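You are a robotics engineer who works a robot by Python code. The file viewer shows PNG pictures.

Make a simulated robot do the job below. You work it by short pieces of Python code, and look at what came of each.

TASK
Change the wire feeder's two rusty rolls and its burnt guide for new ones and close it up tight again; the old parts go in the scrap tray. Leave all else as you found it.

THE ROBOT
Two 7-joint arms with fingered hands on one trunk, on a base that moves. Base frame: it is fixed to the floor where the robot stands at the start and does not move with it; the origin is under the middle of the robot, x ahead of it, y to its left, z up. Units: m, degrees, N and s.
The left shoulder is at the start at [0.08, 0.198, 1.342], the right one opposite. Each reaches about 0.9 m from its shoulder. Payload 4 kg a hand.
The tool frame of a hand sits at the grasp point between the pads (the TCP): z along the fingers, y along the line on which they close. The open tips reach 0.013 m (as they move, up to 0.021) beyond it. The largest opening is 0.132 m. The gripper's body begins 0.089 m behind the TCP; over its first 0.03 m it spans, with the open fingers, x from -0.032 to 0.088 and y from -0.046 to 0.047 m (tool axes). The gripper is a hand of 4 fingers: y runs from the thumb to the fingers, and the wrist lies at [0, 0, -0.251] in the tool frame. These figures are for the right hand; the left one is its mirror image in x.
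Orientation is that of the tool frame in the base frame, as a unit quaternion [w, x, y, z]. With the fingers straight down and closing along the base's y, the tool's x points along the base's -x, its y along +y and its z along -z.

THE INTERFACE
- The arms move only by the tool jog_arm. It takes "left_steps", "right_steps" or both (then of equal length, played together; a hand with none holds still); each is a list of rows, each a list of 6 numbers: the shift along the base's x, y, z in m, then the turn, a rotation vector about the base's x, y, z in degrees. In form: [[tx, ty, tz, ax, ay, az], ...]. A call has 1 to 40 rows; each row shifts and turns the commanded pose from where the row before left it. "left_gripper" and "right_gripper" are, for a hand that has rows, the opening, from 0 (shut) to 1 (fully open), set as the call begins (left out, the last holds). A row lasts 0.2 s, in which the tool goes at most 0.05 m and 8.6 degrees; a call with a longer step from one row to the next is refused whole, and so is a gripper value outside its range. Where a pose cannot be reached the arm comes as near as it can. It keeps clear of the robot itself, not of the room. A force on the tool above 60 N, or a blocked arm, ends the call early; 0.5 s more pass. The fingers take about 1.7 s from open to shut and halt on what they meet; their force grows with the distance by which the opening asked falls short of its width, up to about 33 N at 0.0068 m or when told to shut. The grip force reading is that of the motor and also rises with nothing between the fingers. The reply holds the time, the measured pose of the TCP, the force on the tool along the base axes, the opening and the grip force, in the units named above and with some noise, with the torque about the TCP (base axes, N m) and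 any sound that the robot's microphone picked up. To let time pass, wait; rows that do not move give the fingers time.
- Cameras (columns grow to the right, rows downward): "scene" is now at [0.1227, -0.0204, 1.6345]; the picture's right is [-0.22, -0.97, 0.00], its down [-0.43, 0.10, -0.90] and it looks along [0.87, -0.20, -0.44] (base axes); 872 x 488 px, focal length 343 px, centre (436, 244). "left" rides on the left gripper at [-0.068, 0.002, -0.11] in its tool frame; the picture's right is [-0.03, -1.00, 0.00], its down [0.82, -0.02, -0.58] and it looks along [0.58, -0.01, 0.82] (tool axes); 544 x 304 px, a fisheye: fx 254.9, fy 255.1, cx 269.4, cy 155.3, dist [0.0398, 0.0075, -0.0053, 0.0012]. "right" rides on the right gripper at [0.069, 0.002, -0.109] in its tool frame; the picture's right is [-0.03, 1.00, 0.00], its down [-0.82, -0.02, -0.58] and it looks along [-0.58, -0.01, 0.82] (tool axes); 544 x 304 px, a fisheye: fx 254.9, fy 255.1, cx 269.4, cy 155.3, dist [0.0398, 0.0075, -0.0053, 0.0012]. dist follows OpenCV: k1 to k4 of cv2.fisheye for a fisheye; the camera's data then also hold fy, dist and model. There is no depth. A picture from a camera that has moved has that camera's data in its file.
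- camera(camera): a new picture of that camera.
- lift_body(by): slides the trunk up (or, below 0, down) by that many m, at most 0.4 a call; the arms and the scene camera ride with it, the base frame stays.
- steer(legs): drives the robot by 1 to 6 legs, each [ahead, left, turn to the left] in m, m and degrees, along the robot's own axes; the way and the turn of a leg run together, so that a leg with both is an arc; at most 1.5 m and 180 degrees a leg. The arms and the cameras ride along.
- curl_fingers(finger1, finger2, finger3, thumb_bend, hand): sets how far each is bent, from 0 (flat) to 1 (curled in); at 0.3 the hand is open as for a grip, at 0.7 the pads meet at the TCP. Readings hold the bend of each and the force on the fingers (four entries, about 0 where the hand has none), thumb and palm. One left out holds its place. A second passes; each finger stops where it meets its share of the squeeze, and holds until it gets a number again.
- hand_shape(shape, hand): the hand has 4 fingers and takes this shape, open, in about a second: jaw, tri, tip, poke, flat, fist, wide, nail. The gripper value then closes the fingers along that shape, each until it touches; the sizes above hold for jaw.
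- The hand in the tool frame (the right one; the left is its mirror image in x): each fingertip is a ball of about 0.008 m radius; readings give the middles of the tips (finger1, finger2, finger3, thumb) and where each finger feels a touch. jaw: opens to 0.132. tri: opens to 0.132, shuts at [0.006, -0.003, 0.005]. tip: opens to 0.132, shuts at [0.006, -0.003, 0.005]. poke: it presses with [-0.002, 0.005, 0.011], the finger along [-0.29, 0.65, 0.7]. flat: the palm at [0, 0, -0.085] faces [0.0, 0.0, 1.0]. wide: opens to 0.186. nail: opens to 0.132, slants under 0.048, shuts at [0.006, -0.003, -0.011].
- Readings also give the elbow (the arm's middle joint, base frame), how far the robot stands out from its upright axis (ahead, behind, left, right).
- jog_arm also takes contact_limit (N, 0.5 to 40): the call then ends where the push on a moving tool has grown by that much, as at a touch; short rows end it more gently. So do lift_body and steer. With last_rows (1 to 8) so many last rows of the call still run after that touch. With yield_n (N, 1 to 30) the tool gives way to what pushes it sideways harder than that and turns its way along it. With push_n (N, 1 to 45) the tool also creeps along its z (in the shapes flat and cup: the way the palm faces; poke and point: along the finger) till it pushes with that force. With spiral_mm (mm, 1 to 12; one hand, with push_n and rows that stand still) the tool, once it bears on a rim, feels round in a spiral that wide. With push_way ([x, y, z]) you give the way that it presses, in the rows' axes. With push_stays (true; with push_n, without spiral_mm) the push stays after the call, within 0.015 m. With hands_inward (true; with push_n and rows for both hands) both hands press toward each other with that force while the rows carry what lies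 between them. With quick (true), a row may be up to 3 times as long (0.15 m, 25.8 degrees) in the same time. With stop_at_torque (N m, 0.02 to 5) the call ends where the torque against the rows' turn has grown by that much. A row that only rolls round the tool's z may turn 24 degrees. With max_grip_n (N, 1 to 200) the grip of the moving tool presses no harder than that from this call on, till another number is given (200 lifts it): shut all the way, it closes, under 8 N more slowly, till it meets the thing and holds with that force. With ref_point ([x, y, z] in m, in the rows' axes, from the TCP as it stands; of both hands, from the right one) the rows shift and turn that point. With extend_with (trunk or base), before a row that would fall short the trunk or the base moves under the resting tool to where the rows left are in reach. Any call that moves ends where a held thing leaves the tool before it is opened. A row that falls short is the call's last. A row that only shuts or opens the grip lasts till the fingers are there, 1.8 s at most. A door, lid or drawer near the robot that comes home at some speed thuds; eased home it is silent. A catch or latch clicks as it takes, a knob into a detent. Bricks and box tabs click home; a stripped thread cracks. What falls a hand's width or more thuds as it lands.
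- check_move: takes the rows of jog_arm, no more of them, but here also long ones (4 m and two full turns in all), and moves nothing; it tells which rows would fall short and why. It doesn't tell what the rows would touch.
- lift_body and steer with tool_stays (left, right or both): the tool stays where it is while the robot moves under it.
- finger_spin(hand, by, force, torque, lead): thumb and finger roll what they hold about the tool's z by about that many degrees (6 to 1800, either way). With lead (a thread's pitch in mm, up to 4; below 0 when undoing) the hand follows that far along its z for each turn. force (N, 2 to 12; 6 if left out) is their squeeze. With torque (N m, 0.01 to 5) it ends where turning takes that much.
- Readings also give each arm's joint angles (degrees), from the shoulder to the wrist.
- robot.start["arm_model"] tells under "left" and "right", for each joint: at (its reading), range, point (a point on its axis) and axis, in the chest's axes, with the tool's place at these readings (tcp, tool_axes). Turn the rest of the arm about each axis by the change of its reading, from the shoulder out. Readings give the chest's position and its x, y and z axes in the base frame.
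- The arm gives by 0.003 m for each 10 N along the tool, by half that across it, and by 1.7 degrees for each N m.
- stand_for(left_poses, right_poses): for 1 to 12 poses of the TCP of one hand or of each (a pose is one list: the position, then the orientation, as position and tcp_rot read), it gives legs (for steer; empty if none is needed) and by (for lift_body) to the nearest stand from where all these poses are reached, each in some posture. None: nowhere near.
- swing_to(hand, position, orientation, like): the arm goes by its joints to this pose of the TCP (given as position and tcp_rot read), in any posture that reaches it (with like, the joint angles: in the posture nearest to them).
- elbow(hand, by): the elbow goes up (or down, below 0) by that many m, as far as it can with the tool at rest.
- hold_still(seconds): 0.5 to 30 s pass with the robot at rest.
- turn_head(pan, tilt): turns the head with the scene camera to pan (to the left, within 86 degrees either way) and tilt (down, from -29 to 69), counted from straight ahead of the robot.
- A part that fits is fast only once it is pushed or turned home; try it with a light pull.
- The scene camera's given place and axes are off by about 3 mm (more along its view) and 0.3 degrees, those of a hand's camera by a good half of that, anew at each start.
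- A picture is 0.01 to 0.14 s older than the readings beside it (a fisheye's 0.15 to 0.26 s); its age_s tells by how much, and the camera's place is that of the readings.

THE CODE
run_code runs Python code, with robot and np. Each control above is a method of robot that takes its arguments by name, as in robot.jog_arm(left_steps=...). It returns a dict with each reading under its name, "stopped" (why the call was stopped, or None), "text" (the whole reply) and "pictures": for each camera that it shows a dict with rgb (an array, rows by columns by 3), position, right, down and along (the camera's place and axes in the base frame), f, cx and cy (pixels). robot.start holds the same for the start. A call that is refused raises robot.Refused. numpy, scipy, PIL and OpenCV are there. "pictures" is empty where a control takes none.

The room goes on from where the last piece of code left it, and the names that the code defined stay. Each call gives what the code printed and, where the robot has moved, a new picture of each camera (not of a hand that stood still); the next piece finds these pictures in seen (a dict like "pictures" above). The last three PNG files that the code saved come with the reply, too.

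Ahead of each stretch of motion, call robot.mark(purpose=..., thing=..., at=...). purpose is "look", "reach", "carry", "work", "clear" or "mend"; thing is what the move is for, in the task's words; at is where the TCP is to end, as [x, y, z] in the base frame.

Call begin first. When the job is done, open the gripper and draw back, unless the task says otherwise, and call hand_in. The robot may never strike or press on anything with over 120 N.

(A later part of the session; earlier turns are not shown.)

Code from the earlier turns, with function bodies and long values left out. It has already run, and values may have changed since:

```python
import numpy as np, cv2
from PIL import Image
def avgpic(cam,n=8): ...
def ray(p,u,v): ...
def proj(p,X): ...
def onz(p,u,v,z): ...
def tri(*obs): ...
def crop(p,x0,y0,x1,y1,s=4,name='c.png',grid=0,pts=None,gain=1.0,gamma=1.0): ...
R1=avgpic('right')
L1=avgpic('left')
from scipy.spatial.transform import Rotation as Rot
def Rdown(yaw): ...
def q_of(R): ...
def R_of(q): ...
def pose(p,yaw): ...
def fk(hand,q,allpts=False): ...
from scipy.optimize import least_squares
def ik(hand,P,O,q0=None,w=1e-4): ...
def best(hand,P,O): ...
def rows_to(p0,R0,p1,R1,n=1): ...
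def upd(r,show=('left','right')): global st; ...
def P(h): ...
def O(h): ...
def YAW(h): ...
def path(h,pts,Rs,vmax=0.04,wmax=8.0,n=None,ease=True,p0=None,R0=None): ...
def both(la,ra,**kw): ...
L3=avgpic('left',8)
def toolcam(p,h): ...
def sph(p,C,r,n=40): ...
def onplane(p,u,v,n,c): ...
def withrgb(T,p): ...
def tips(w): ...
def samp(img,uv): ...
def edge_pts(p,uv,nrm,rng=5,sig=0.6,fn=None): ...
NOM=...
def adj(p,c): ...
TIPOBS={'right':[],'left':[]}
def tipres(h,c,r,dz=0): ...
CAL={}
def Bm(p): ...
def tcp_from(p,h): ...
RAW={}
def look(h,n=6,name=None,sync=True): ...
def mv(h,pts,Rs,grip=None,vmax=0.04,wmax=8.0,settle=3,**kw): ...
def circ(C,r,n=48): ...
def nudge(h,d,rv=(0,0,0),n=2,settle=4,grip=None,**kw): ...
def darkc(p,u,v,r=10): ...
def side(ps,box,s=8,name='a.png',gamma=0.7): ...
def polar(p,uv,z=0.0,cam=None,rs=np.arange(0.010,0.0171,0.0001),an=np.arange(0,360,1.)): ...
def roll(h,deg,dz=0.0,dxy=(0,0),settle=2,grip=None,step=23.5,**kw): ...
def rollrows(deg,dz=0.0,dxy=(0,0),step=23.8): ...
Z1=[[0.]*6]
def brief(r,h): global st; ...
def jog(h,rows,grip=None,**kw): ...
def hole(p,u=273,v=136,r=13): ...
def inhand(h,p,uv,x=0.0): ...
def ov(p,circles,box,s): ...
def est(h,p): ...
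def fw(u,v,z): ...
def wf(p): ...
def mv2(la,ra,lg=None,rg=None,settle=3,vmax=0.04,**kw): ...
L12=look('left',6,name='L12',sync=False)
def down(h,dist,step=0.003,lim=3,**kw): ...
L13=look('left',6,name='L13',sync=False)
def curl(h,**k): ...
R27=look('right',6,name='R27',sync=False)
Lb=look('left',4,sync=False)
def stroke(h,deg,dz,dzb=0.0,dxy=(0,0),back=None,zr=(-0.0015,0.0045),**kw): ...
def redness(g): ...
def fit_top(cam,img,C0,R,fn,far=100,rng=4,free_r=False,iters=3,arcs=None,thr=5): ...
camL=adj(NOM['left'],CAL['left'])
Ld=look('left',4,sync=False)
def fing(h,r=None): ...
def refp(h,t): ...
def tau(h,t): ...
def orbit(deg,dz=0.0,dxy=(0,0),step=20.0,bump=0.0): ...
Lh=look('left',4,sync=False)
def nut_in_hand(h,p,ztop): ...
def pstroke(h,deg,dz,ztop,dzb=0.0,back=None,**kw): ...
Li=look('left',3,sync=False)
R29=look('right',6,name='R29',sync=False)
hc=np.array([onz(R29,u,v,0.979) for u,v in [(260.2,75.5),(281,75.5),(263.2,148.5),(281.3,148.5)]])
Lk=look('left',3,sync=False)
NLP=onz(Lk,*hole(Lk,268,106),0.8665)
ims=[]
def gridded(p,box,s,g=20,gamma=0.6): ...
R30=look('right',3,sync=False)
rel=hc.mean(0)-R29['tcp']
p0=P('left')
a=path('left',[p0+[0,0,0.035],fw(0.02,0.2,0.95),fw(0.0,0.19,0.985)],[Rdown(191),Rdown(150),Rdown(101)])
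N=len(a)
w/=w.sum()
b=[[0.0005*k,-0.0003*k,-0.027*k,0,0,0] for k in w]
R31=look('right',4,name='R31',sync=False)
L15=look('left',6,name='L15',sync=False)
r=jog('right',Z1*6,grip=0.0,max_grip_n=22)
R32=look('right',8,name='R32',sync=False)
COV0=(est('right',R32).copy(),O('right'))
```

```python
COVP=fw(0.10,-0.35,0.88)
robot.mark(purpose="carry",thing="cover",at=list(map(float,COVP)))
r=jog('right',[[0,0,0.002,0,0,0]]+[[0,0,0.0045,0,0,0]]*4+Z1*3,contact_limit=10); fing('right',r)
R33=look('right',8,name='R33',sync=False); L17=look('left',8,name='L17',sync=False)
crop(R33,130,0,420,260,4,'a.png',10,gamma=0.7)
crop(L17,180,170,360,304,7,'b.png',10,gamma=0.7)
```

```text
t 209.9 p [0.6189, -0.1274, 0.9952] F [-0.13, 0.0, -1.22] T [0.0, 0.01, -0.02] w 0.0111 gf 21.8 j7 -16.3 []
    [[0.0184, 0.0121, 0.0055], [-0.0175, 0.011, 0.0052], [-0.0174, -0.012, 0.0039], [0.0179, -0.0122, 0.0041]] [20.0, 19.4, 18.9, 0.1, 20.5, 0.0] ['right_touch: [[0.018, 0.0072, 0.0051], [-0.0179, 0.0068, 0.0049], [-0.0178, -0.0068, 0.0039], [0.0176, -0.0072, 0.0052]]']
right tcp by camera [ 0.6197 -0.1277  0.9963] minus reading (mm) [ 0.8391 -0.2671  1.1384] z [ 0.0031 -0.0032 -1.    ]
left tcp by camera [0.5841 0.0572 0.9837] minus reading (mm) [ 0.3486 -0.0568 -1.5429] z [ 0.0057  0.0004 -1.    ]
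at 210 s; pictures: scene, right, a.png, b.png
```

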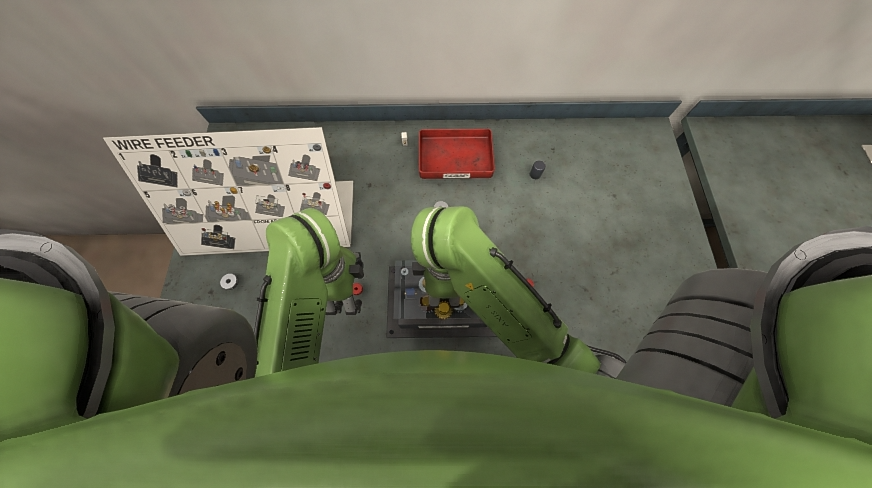

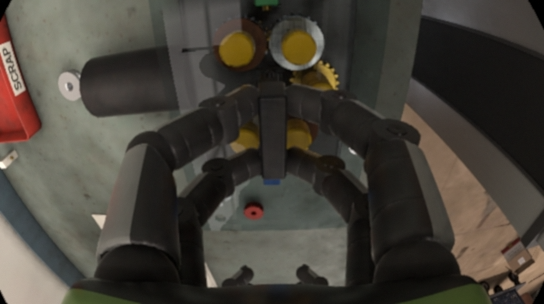

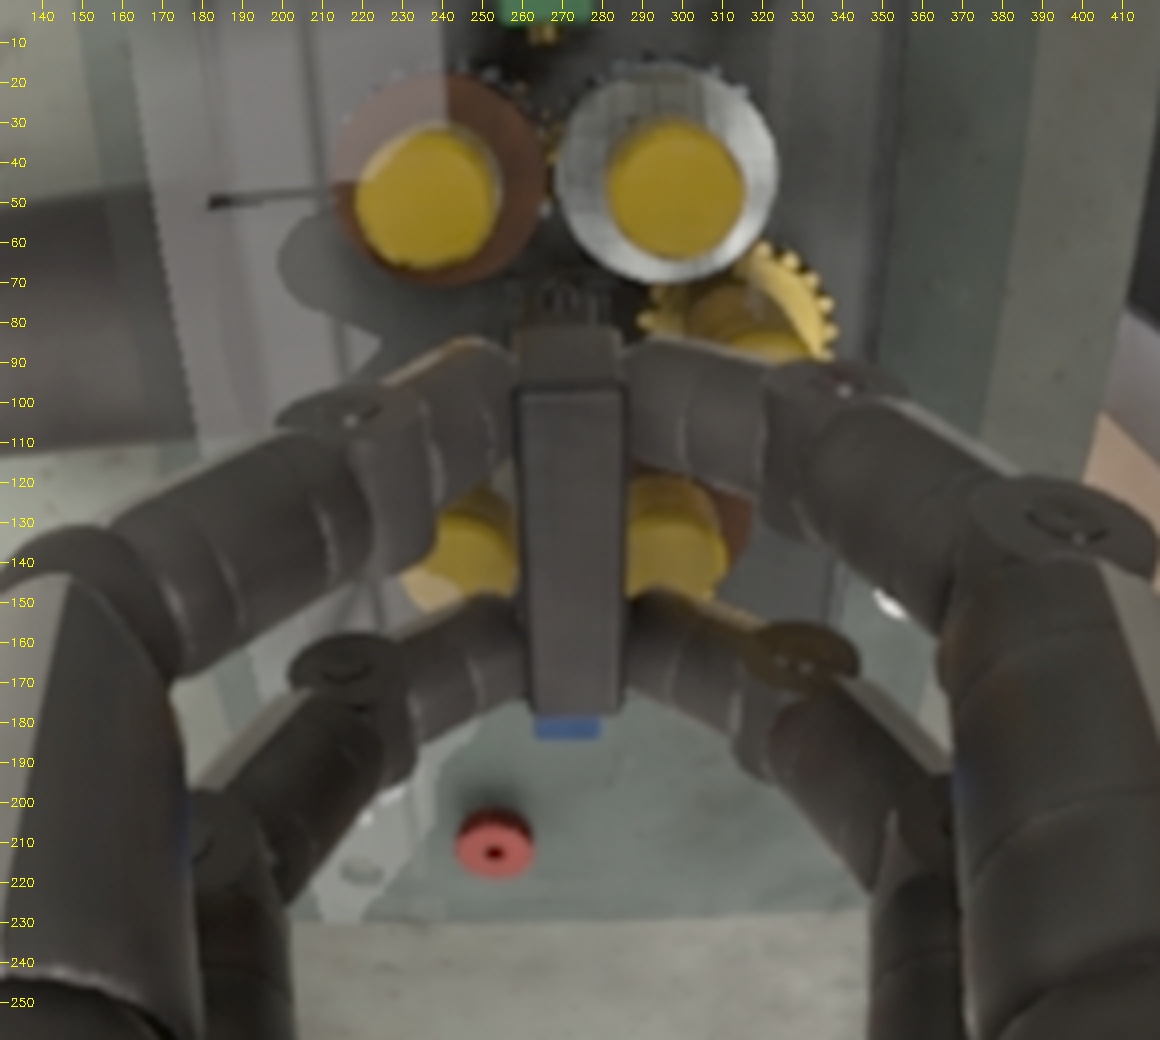

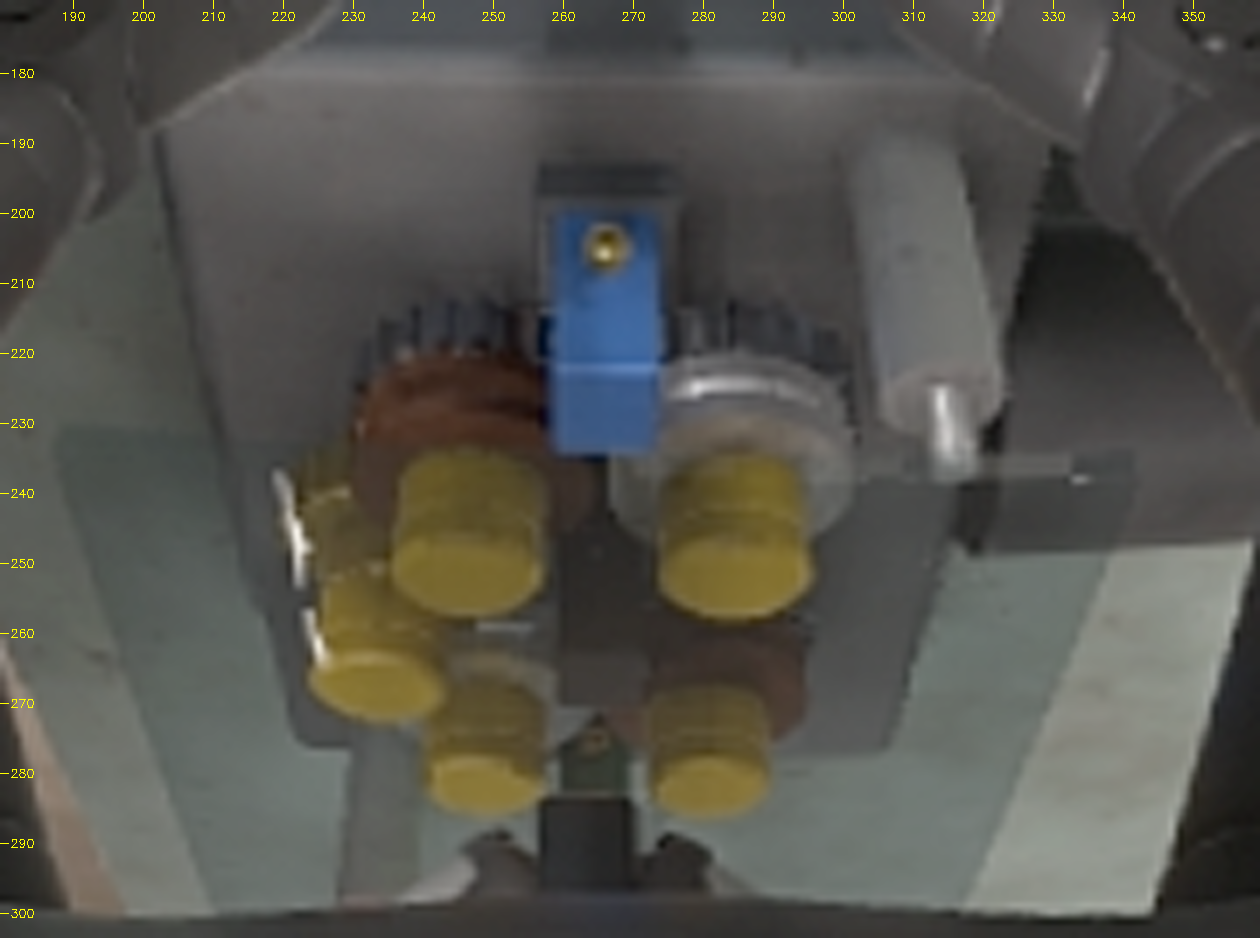

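```python
est('right',R33); COVP=fw(0.12,-0.35,0.888)
rows=path('right',[fw(0.01,-0.02,1.003),fw(0.07,-0.13,1.004),fw(0.115,-0.23,0.995),fw(0.12,-0.335,0.93),COVP],[O('right')]*5,vmax=0.035)
print(robot.check_move(right_steps=rows)['text'].split('\n')[0])
assert robot.check_move(right_steps=rows)['text'].startswith('every')
jog('right',rows+Z1)
r=down('right',0.021,lim=4); fing('right',r)
R34=look('right',6,name='R34',sync=False); L18=look('left',8,name='L18',sync=False); S6=look('scene',8,name='S6')
crop(S6,385,250,505,345,10,'a.png',10,gamma=0.8)
crop(L18,180,170,360,304,7,'b.png',10,gamma=0.7)
```

```text
right hand would fall short: row 9 (row 9: the arm would meet the robot's body; short by 0.017 m and 0.0 degrees; another posture of the arm reaches the last pose; with extend_with the robot looks for a place from which the rows are in reach)
Traceback (most recent call last):
  File "code69", line 5, in <module>
    assert robot.check_move(right_steps=rows)['text'].startswith('every')
           ~~~~~~~~~~~~~~~~~~~~~~~~~~~~~~~~~~~~~~~~~~~~~~~~~~~~~^^^^^^^^^
AssertionError
at 210 s; pictures: scene
```

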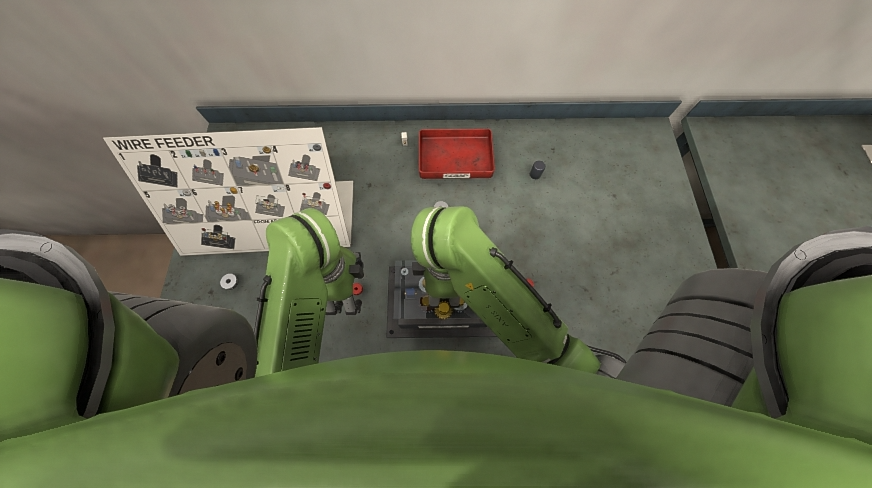

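```python
for uu in (0.14,0.16,0.18):
    COVP=fw(uu,-0.34,0.888)
    rows=path('right',[fw(0.01,-0.02,1.003),fw(uu-0.04,-0.13,1.003),fw(uu,-0.225,0.985),fw(uu,-0.325,0.925),COVP],[O('right')]*5,vmax=0.035)
    c=robot.check_move(right_steps=rows)['text'].split('\n')[0]; print(uu,c)
    if c.startswith('every'): break
assert c.startswith('every')
robot.mark(purpose="carry",thing="cover",at=list(map(float,COVP)))
jog('right',rows+Z1)
r=down('right',0.021,lim=4); fing('right',r)
R34=look('right',6,name='R34',sync=False); L18=look('left',8,name='L18',sync=False); S6=look('scene',8,name='S6')
crop(S6,385,250,505,345,10,'a.png',10,gamma=0.8)
crop(L18,180,170,360,304,7,'b.png',10,gamma=0.7)
```

```text
0.14 every row is in reach
t 214.2 p [0.8244, -0.4374, 0.8882] F [-0.1, -0.1, -1.8] T [0.0, -0.04, -0.03] w 0.0112 gf 21.9 j7 -68.2 []
t 216.3 p [0.8251, -0.4366, 0.8727] F [0.0, 0.2, -0.5] T [0.0, 0.05, -0.01] w 0.011 gf 22.1 j7 -66.4 ["stopped in row 7 (right hand): the force on the tool changed by as much as was asked; the commanded pose now lies on the row's line, as far along as the tool got"]
    [[0.0182, 0.0119, 0.0038], [-0.0175, 0.011, 0.0052], [-0.0174, -0.012, 0.0039], [0.0179, -0.0122, 0.0041]] [20.9, 19.6, 19.4, 0.0, 21.2, 0.1] ['right_touch: [[0.0179, 0.0068, 0.0038], [-0.0176, 0.0071, 0.004], [-0.018, -0.0071, 0.0042], [0.0179, -0.0062, 0.0039]]']
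right tcp by camera [ 0.8231 -0.436   0.8723] minus reading (mm) [-2.      0.5991 -0.4038] z [-0.0009 -0.0015 -1.    ]
left tcp by camera [0.585  0.0567 0.9842] minus reading (mm) [ 0.0438  0.8983 -0.9303] z [ 0.0052  0.0001 -1.    ]
at 216 s; pictures: scene, right, a.png, b.png
```

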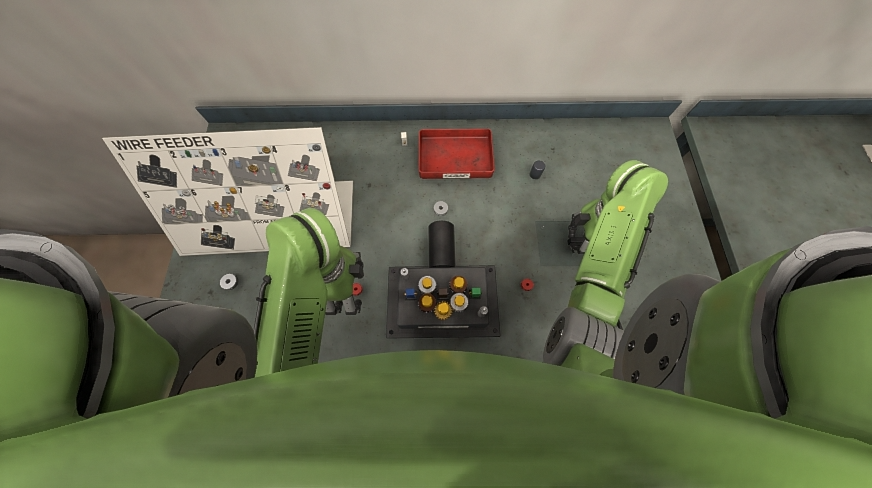

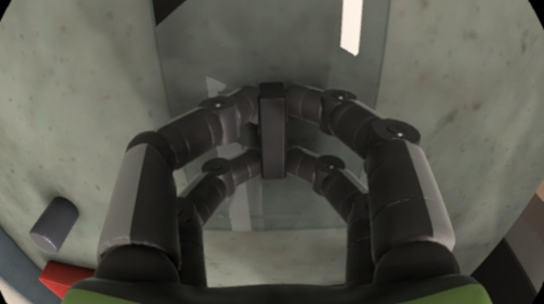

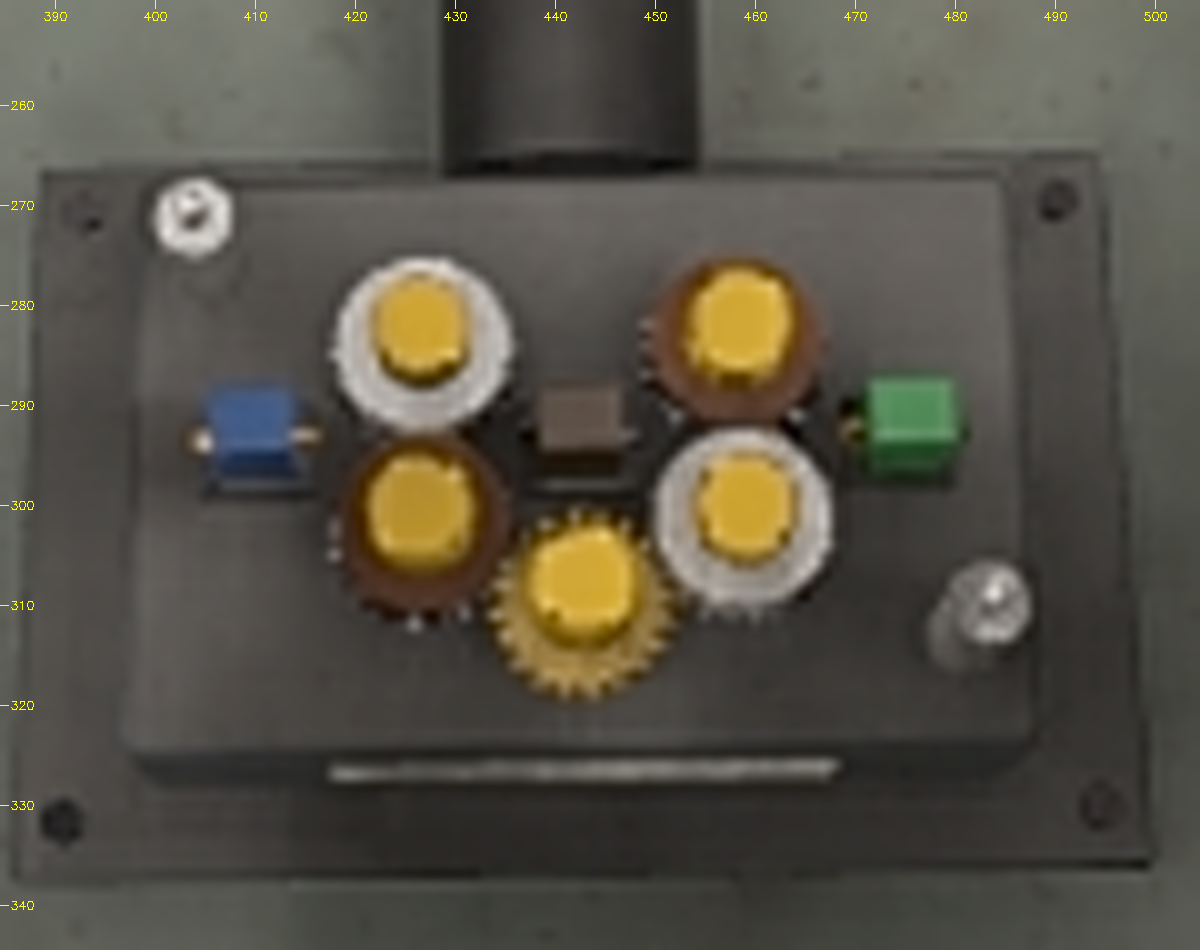

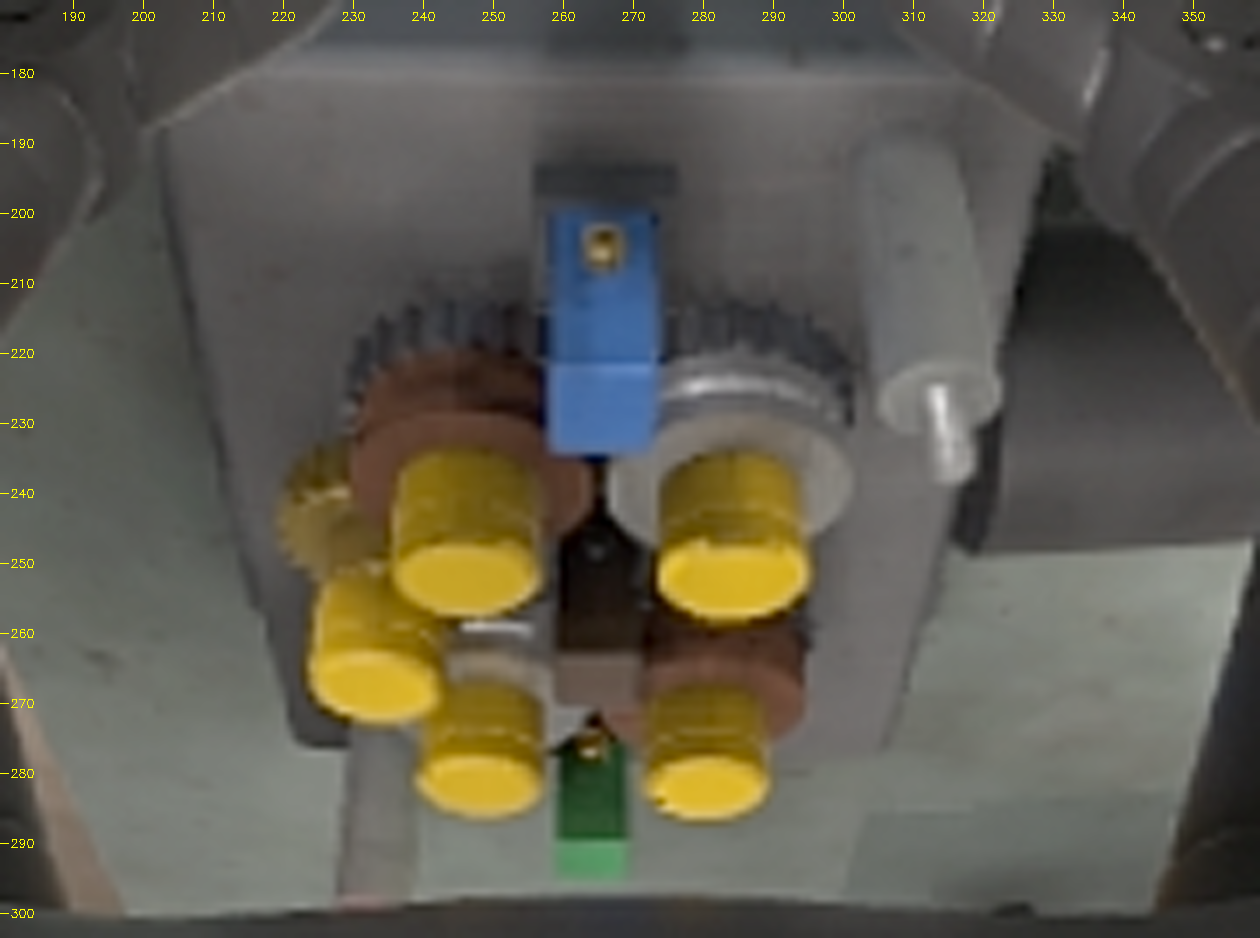

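```python
COV1=(est('right',R34).copy(),O('right')); print('cover parked',COV1[0],YAW('right'))
crop(R27,225,160,355,290,9,'a.png',10,gamma=0.7)
crop(Lh,250,0,420,100,8,'b.png',10,gamma=0.7)
crop(Ld,290,0,544,140,6,'c.png',10,gamma=0.7)
```

```text
cover parked [ 0.8241 -0.4363  0.8725] 101.08574269171844
at 216 s; pictures: a.png, b.png, c.png
```

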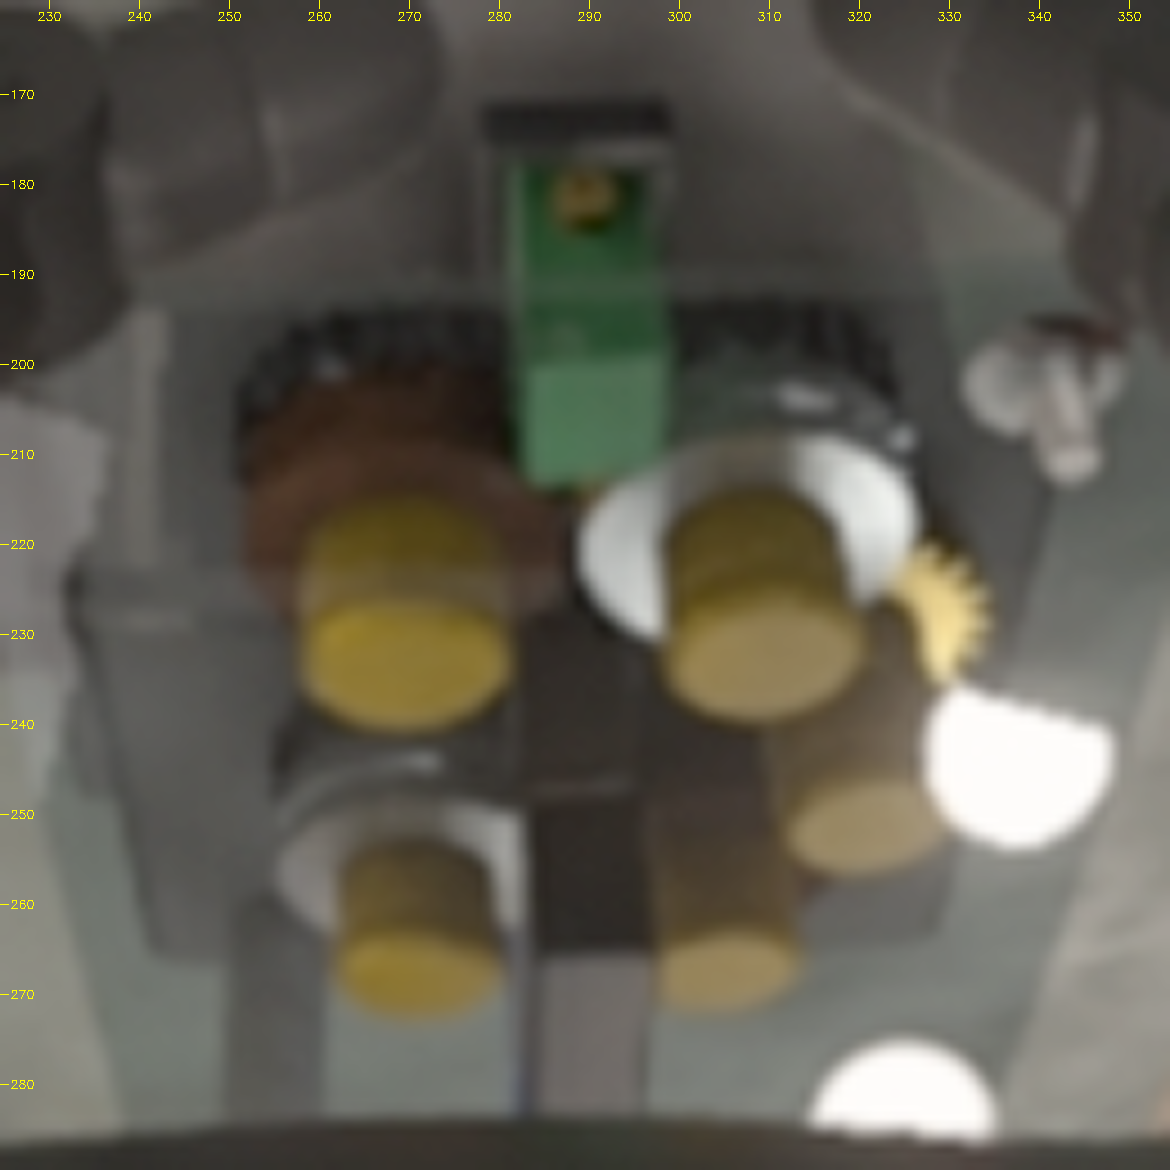

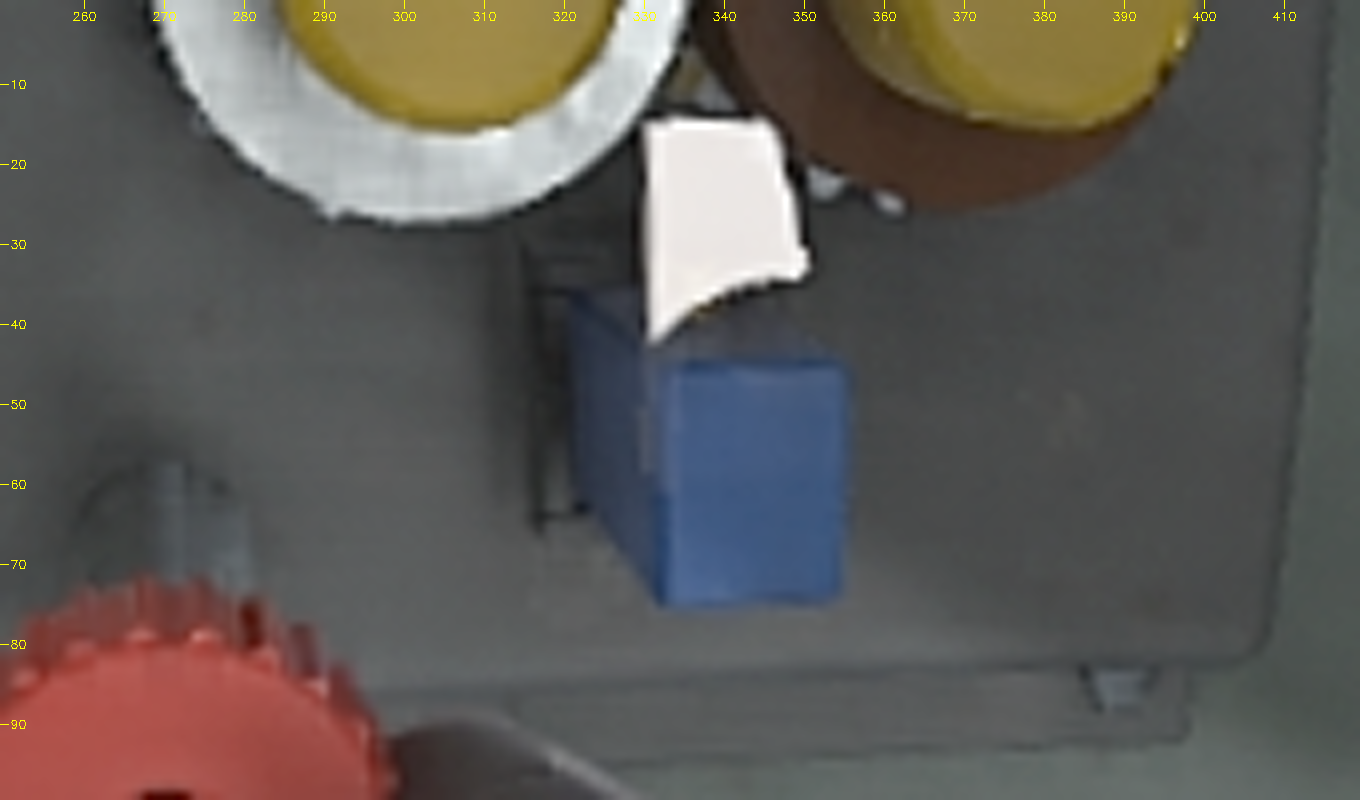

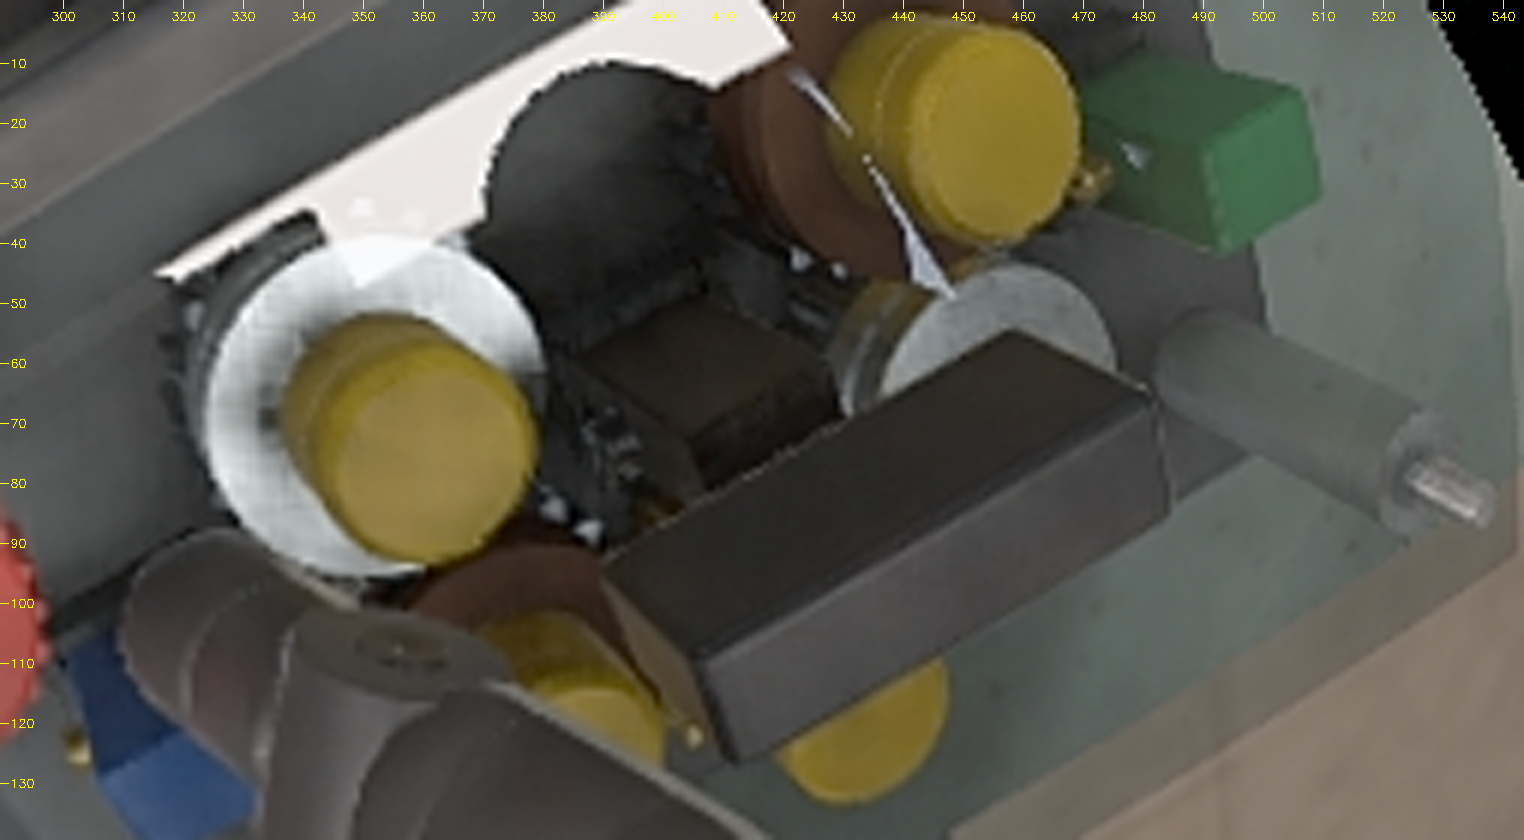

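```python
def unadj(p,c):  # back to the pose as given
    q=dict(p); B=Bm(p)@Rot.from_rotvec(c[3:6]).as_matrix().T; q['right'],q['down'],q['along']=B.T; q['position']=p['position']-B@c[:3]; return q
RAW['Lh']=('left',unadj(Lh,CAL['left'])); RAW['Ld']=('left',unadj(Ld,CAL['left']))
MP=dict(x=0.621,y=-0.1283,yaw=11.0,a=0.02,b=0.0345,cu=-0.036,zc=0.948,zr=0.928,zg=0.944,gu=0.007,gv=0.009,g=0.072,su=0.042,sv=0.082,zs=0.965,zgc=0.944,zn=0.972,bu=0.072,bv=0.115,zb=0.858)
def mpt(m,n):
    su=lambda c:{'F':-1,'B':1}[c]; sv=lambda c:{'L':1,'R':-1}[c]
    if n=='capC': q=(m['cu'],0,m['zc'])
    elif n.startswith('cap'): q=(su(n[3])*m['a'],sv(n[4])*m['b'],m['zc'])
    elif n.startswith('roll'): q=(su(n[4])*m['a'],sv(n[5])*m['b'],m['zr'])
    elif n[:2] in('bl','gr','ce'): q=(su(n[2])*m['gu'],{'bl':1,'gr':-1,'ce':0}[n[:2]]*m['g']+sv(n[3])*m['gv'],m['zgc'] if n[:2]=='ce' else m['zg'])
    elif n.startswith('stud'): q=(sv(n[4])*m['su'],sv(n[4])*m['sv'],m['zs'])
    elif n.startswith('nut'): q=(sv(n[3])*m['su'],sv(n[3])*m['sv'],m['zn'])
    elif n.startswith('bolt'): q=(su(n[4])*m['bu'],sv(n[5])*m['bv'],m['zb'])
    c,s=np.cos(np.radians(m['yaw'])),np.sin(np.radians(m['yaw']))
    return np.array([m['x']+c*q[0]-s*q[1],m['y']+s*q[0]+c*q[1],q[2]])
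OBS={'L18':dict(capFL=(246.3,252),capBL=(284.3,252.3),capC=(233.2,267.5),capFR=(248,282),capBR=(280.5,282),blFL=(258,221.5),blBL=(274,221.5),blFR=(258.5,234.3),blBR=(273.3,234.3),ceFL=(259,262.8),ceBL=(271.3,262.8),ceFR=(259.3,270.3),ceBR=(271,270.3),grFL=(259,289.5),grBL=(269.3,289.5),grFR=(259,295),grBR=(269,295),rollBL=(284,238.5),studL=(315.8,236.5)),
'S6':dict(capFL=(426.5,300.3),capBL=(426.5,281.8),capC=(442.7,307),capFR=(459.3,299.8),capBR=(458.8,281.2),ceBL=(438.3,288),ceBR=(446.7,288),ceFL=(438.3,294.5),ceFR=(446.7,294.5),rollBL=(426.8,283.7),rollFR=(459,301.3),studR=(484,308.8),studL=(403.5,269.7),boltFL=(390.7,331.5),boltFR=(494.6,330),boltBR=(490.2,269.3),boltBL=(393,270.6)),
'R32':dict(capBR=(233.5,59),capFR=(304.5,56),rollFR=(301,50),blBL=(263.7,202.7),blFL=(281.3,202.5),blBR=(263.5,186.7),blFR=(281.2,186.5),studL=(217.5,224)),
'R29':dict(capBR=(239.5,47),capFR=(299.7,45),rollFR=(297,41),capBL=(247.3,136.5),capFL=(297.7,135.8),blBL=(265.3,178),blFL=(281.3,177.8),studL=(223.5,196)),
'R27':dict(capBR=(269.7,233.5),capFR=(309.5,232.8),capC=(320.8,251.5),capBL=(271,268),capFL=(305.5,267.5),grBR=(282.3,200),grFR=(298.7,199),grBL=(283,213.7),grFL=(298.7,212.7),studR=(343.5,211),rollFR=(307.7,220)),
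'Lh':dict(blBR=(333,44.8),blFR=(355.8,44.8),blBL=(332.5,75),blFL=(354.5,74.8)),
'Ld':dict(capBL=(360.5,76),capBR=(455.3,21.5),rollBL=(352,67.5),grBL=(489.5,23.5),grBR=(506,14),grFL=(493,41.7),grFR=(510,31),studR=(536,84)),
'L4':dict(capC=(53,30.5),capFR=(35.5,51.5),capFL=(82,40),capBL=(91.5,78.7),capBR=(45.8,86),nutL=(125,107.6)),
'R4':dict(capC=(460,61.5),capFR=(428.8,73.8),capFL=(479.5,78.5),nutR=(400.6,53),nutL=(503.3,140.2),boltFR=(328,4.5),boltBR=(322.8,116),boltFL=(488.5,26.3)),
'R6':dict(nutR=(267.9,96.6),boltBR=(242.2,148.2),boltFL=(446,37),grBR=(274.3,140),grBL=(296.5,139.7),grFR=(273.7,125.7),grFL=(296.5,125.3)),
'R8':dict(nutR=(274.1,137.8)),
'R18':dict(boltFR=(244.8,22.5),boltBR=(194.7,146.3),capBR=(289,197.8)),
'L12':dict(nutL=(267.2,116.1),boltBL=(282.5,19.3),boltFL=(157.3,82.3))}
def BA(tipw=0.002):
    global MP,CAL,PN
    ks=list(MP); ns=list(OBS); cams=['left','right','scene']
    x0=np.r_[[MP[k] for k in ks],CAL['left'],CAL['right'],CAL.get('scene',np.zeros(6)),np.zeros(6*len(ns))]
    def unpack(x):
        m=dict(zip(ks,x[:len(ks)])); c={h:x[len(ks)+6*i:len(ks)+6*i+6] for i,h in enumerate(cams)}; n={k:x[len(ks)+18+6*i:len(ks)+24+6*i] for i,k in enumerate(ns)}; return m,c,n
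    def f(x,detail=False):
        m,c,n=unpack(x); out=[]; det={}
        for k in ns:
            h,p=RAW[k]; q=adj(adj(p,n[k]),c[h]); names=list(OBS[k])
            e=np.atleast_2d(proj(q,np.array([mpt(m,a) for a in names])))-np.array([OBS[k][a] for a in names]); det[k]=dict(zip(names,np.round(e,1).tolist()))
            out+=[e.ravel()/(0.25 if h=='scene' else 0.4),n[k][:3]/0.0008,n[k][3:]/np.radians(0.15)]
        for h in cams:
            k=1.7 if h=='scene' else 1
            out+=[c[h][:3]/(0.0018*k),c[h][3:]/np.radians(0.18*k)]
        for h in ['left','right']:
            Cs=np.array([a for a,b in TIPOBS[h]]); D=TIPD[h]; cam=adj(NOM[h],c[h]); Dw=D@Bm(cam).T
            out.append((np.linalg.norm(np.cross(Cs-cam['position'],Dw),axis=1)-0.0078)/tipw)
        return det if detail else np.concatenate(out)
    sc=np.ones(len(x0))*0.001; sc[ks.index('yaw')]=0.3
    s=least_squares(f,x0,loss='soft_l1',x_scale=sc,max_nfev=30)
    MP,CAL,PN=unpack(s.x); return f(s.x,True),s
TIPD={h:np.array([Bm(NOM[h]).T@ray(NOM[h],*e)[1] for c,e in TIPOBS[h]]) for h in ['left','right']}
CAL0=dict(CAL)
det,s=BA()
print({k:round(v,4) for k,v in MP.items()})
for h in CAL: print(h,CAL[h][:3]*1000,np.degrees(CAL[h][3:]))
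for k in det: print(k,PN[k][:3]*1000,{a:b for a,b in det[k].items() if np.hypot(*b)>0.7})
```

```text
{'x': np.float64(0.6211), 'y': np.float64(-0.1279), 'yaw': np.float64(10.9401), 'a': np.float64(0.0195), 'b': np.float64(0.0341), 'cu': np.float64(-0.0349), 'zc': np.float64(0.9475), 'zr': np.float64(0.9306), 'zg': np.float64(0.9449), 'gu': np.float64(0.0066), 'gv': np.float64(0.0087), 'g': np.float64(0.0699), 'su': np.float64(0.042), 'sv': np.float64(0.0818), 'zs': np.float64(0.9635), 'zgc': np.float64(0.9449), 'zn': np.float64(0.972), 'bu': np.float64(0.0718), 'bv': np.float64(0.1179), 'zb': np.float64(0.8574)}
left [ 0.5957 -0.246   1.9274] [ 0.097   0.0318 -0.043 ]
right [-1.3004  1.7598  0.2658] [-0.0855 -0.2585  0.1439]
scene [ 1.679  -2.0862 -4.6761] [-0.2758 -0.0247  0.1065]
L18 [-0.2448  0.1502  0.2656] {'blFL': [0.6, 0.5], 'blBL': [-0.5, 0.8]}
S6 [ 0.1015 -0.1192 -0.1792] {}
R32 [0.6738 0.2083 0.7697] {'capBR': [-0.6, -0.5]}
R29 [-0.6317 -0.3532 -0.3237] {}
R27 [ 0.1086 -0.3819 -0.2158] {'capFL': [-0.9, 0.1], 'grBR': [0.8, -0.2], 'grFL': [-1.1, 0.2]}
Lh [ 0.0088  0.0884 -0.5015] {}
Ld [-0.1657  1.3566 -0.1259] {'grFR': [-0.2, 0.8]}
L4 [-0.0693  0.3552  0.1289] {}
R4 [ 0.2821 -0.2722  0.1216] {}
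R6 [0.3252 0.115  0.2042] {}
R8 [ 0.2002 -0.5662 -0.0343] {}
R18 [-0.1831 -0.2985  0.0454] {}
L12 [0.102  0.0789 0.0288] {}
at 216 s; pictures: none, as the robot has not moved
```

```python
FC=np.array([MP['x'],MP['y'],0]); FY=MP['yaw']
camL=adj(NOM['left'],CAL['left']); camR=adj(NOM['right'],CAL['right']); CAM={'left':camL,'right':camR}
def fixed(k):
    h,p=RAW[k]; return adj(adj(p,PN[k]),CAL[h])
def box(u,v,z,du,dv,n=6):
    t=np.linspace(-1,1,n); return np.array([fw(u+du*a,v+dv*b,z) for a in t for b in t if abs(a)==1 or abs(b)==1])
q=fixed('L18')
def zat(p,uv,u,v):
    o,d=ray(p,*uv); X=fw(u,v,0); t=((X-o)[:2]@d[:2])/(d[:2]@d[:2]); return o[2]+t*d[2]
print('roll r',[fit_top(fixed(k),RAW[k][1]['rgb'],mpt(MP,n),0.018,None,far=180,free_r=True,rng=2.5)[:3] for k,n in [('R32','rollFR'),('R29','rollFR'),('Ld','rollBL')]])
print('cap r',[fit_top(fixed(k),RAW[k][1]['rgb'],mpt(MP,n),0.011,None,far=90,free_r=True,rng=2.5)[:3] for k,n in [('R32','capFR'),('R29','capFR'),('Ld','capBL'),('L18','capBL')]])
print('roll bottom',zat(q,(284,220.3),0.0195,0.034+0.018),'gear bottom',zat(q,(285,212.5),0.0195,0.034+0.0195),'roll top',zat(q,(284,229),0.0195,0.052))
print('cap bottom',zat(q,(284,234),0.0195,0.034+0.0105))
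print('socket top',zat(q,(266,199.3),0,0.079),'tube',zat(q,(265.7,204.7),0,0.079+0.004),'post foot',zat(q,(308,189),0.042,0.082+0.008),'post top',zat(q,(313.8,226.5),0.042,0.082))
zs=zat(q,(266,199.3),0,0.079); print('socket outer',wf(onz(q,255.8,197.3,zs)),wf(onz(q,276.3,197.3,zs)))
v_=wf(onz(q,255.8,197.3,zs))[1]; print('deck',zat(q,(266,193),0,v_))
C=[(proj(q,circ(fw(0.0195,0.034,z),r)),col) for z,r,col in [(0.9306,0.018,(0,255,255)),(0.9166,0.018,(255,0,255)),(0.9475,0.011,(0,0,255)),(0.9306,0.0105,(0,255,0))]]
C+=[(proj(q,circ(fw(-0.035,0,0.9166),0.0185)),(255,0,0))]
Image.fromarray(ov(q,C,(210,185,330,300),9)).save('a.png')
crop(R1,285,205,385,280,11,'b.png',10,gamma=0.7)
crop(fixed('L4'),40,0,150,100,10,'c.png',10,gamma=0.6)
```

```text
roll r [(array([ 0.6082, -0.1645,  0.9306]), np.float64(0.018752339027629353), np.float64(0.3515386683005794)), (array([ 0.6084, -0.1646,  0.9306]), np.float64(0.01874715815738347), np.float64(0.25497838307279147)), (array([ 0.633 , -0.0912,  0.9306]), np.float64(0.018646716022801036), np.float64(0.3708001301671536))]
cap r [(array([ 0.6084, -0.1647,  0.9475]), np.float64(0.010661661135592264), np.float64(0.1378822955775225)), (array([ 0.6083, -0.1649,  0.9475]), np.float64(0.010749211164744329), np.float64(0.24352210614344263)), (array([ 0.6339, -0.0906,  0.9475]), np.float64(0.011032686803190953), np.float64(0.4141401620697144)), (array([ 0.6335, -0.0909,  0.9475]), np.float64(0.010765615967882992), np.float64(0.3216622775964205))]
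roll bottom 0.9199009180782255 gear bottom 0.910457942259979 roll top 0.9313755458973982
cap bottom 0.9320481352549863
socket top 0.9163478750391115 tube 0.9274402549778251 post foot 0.91235432037931 post top 0.9525370209166852
socket outer [-0.0101  0.0815  0.9163] [0.0097 0.0819 0.9163]
deck 0.9100657436559827
at 216 s; pictures: a.png, b.png, c.png
```

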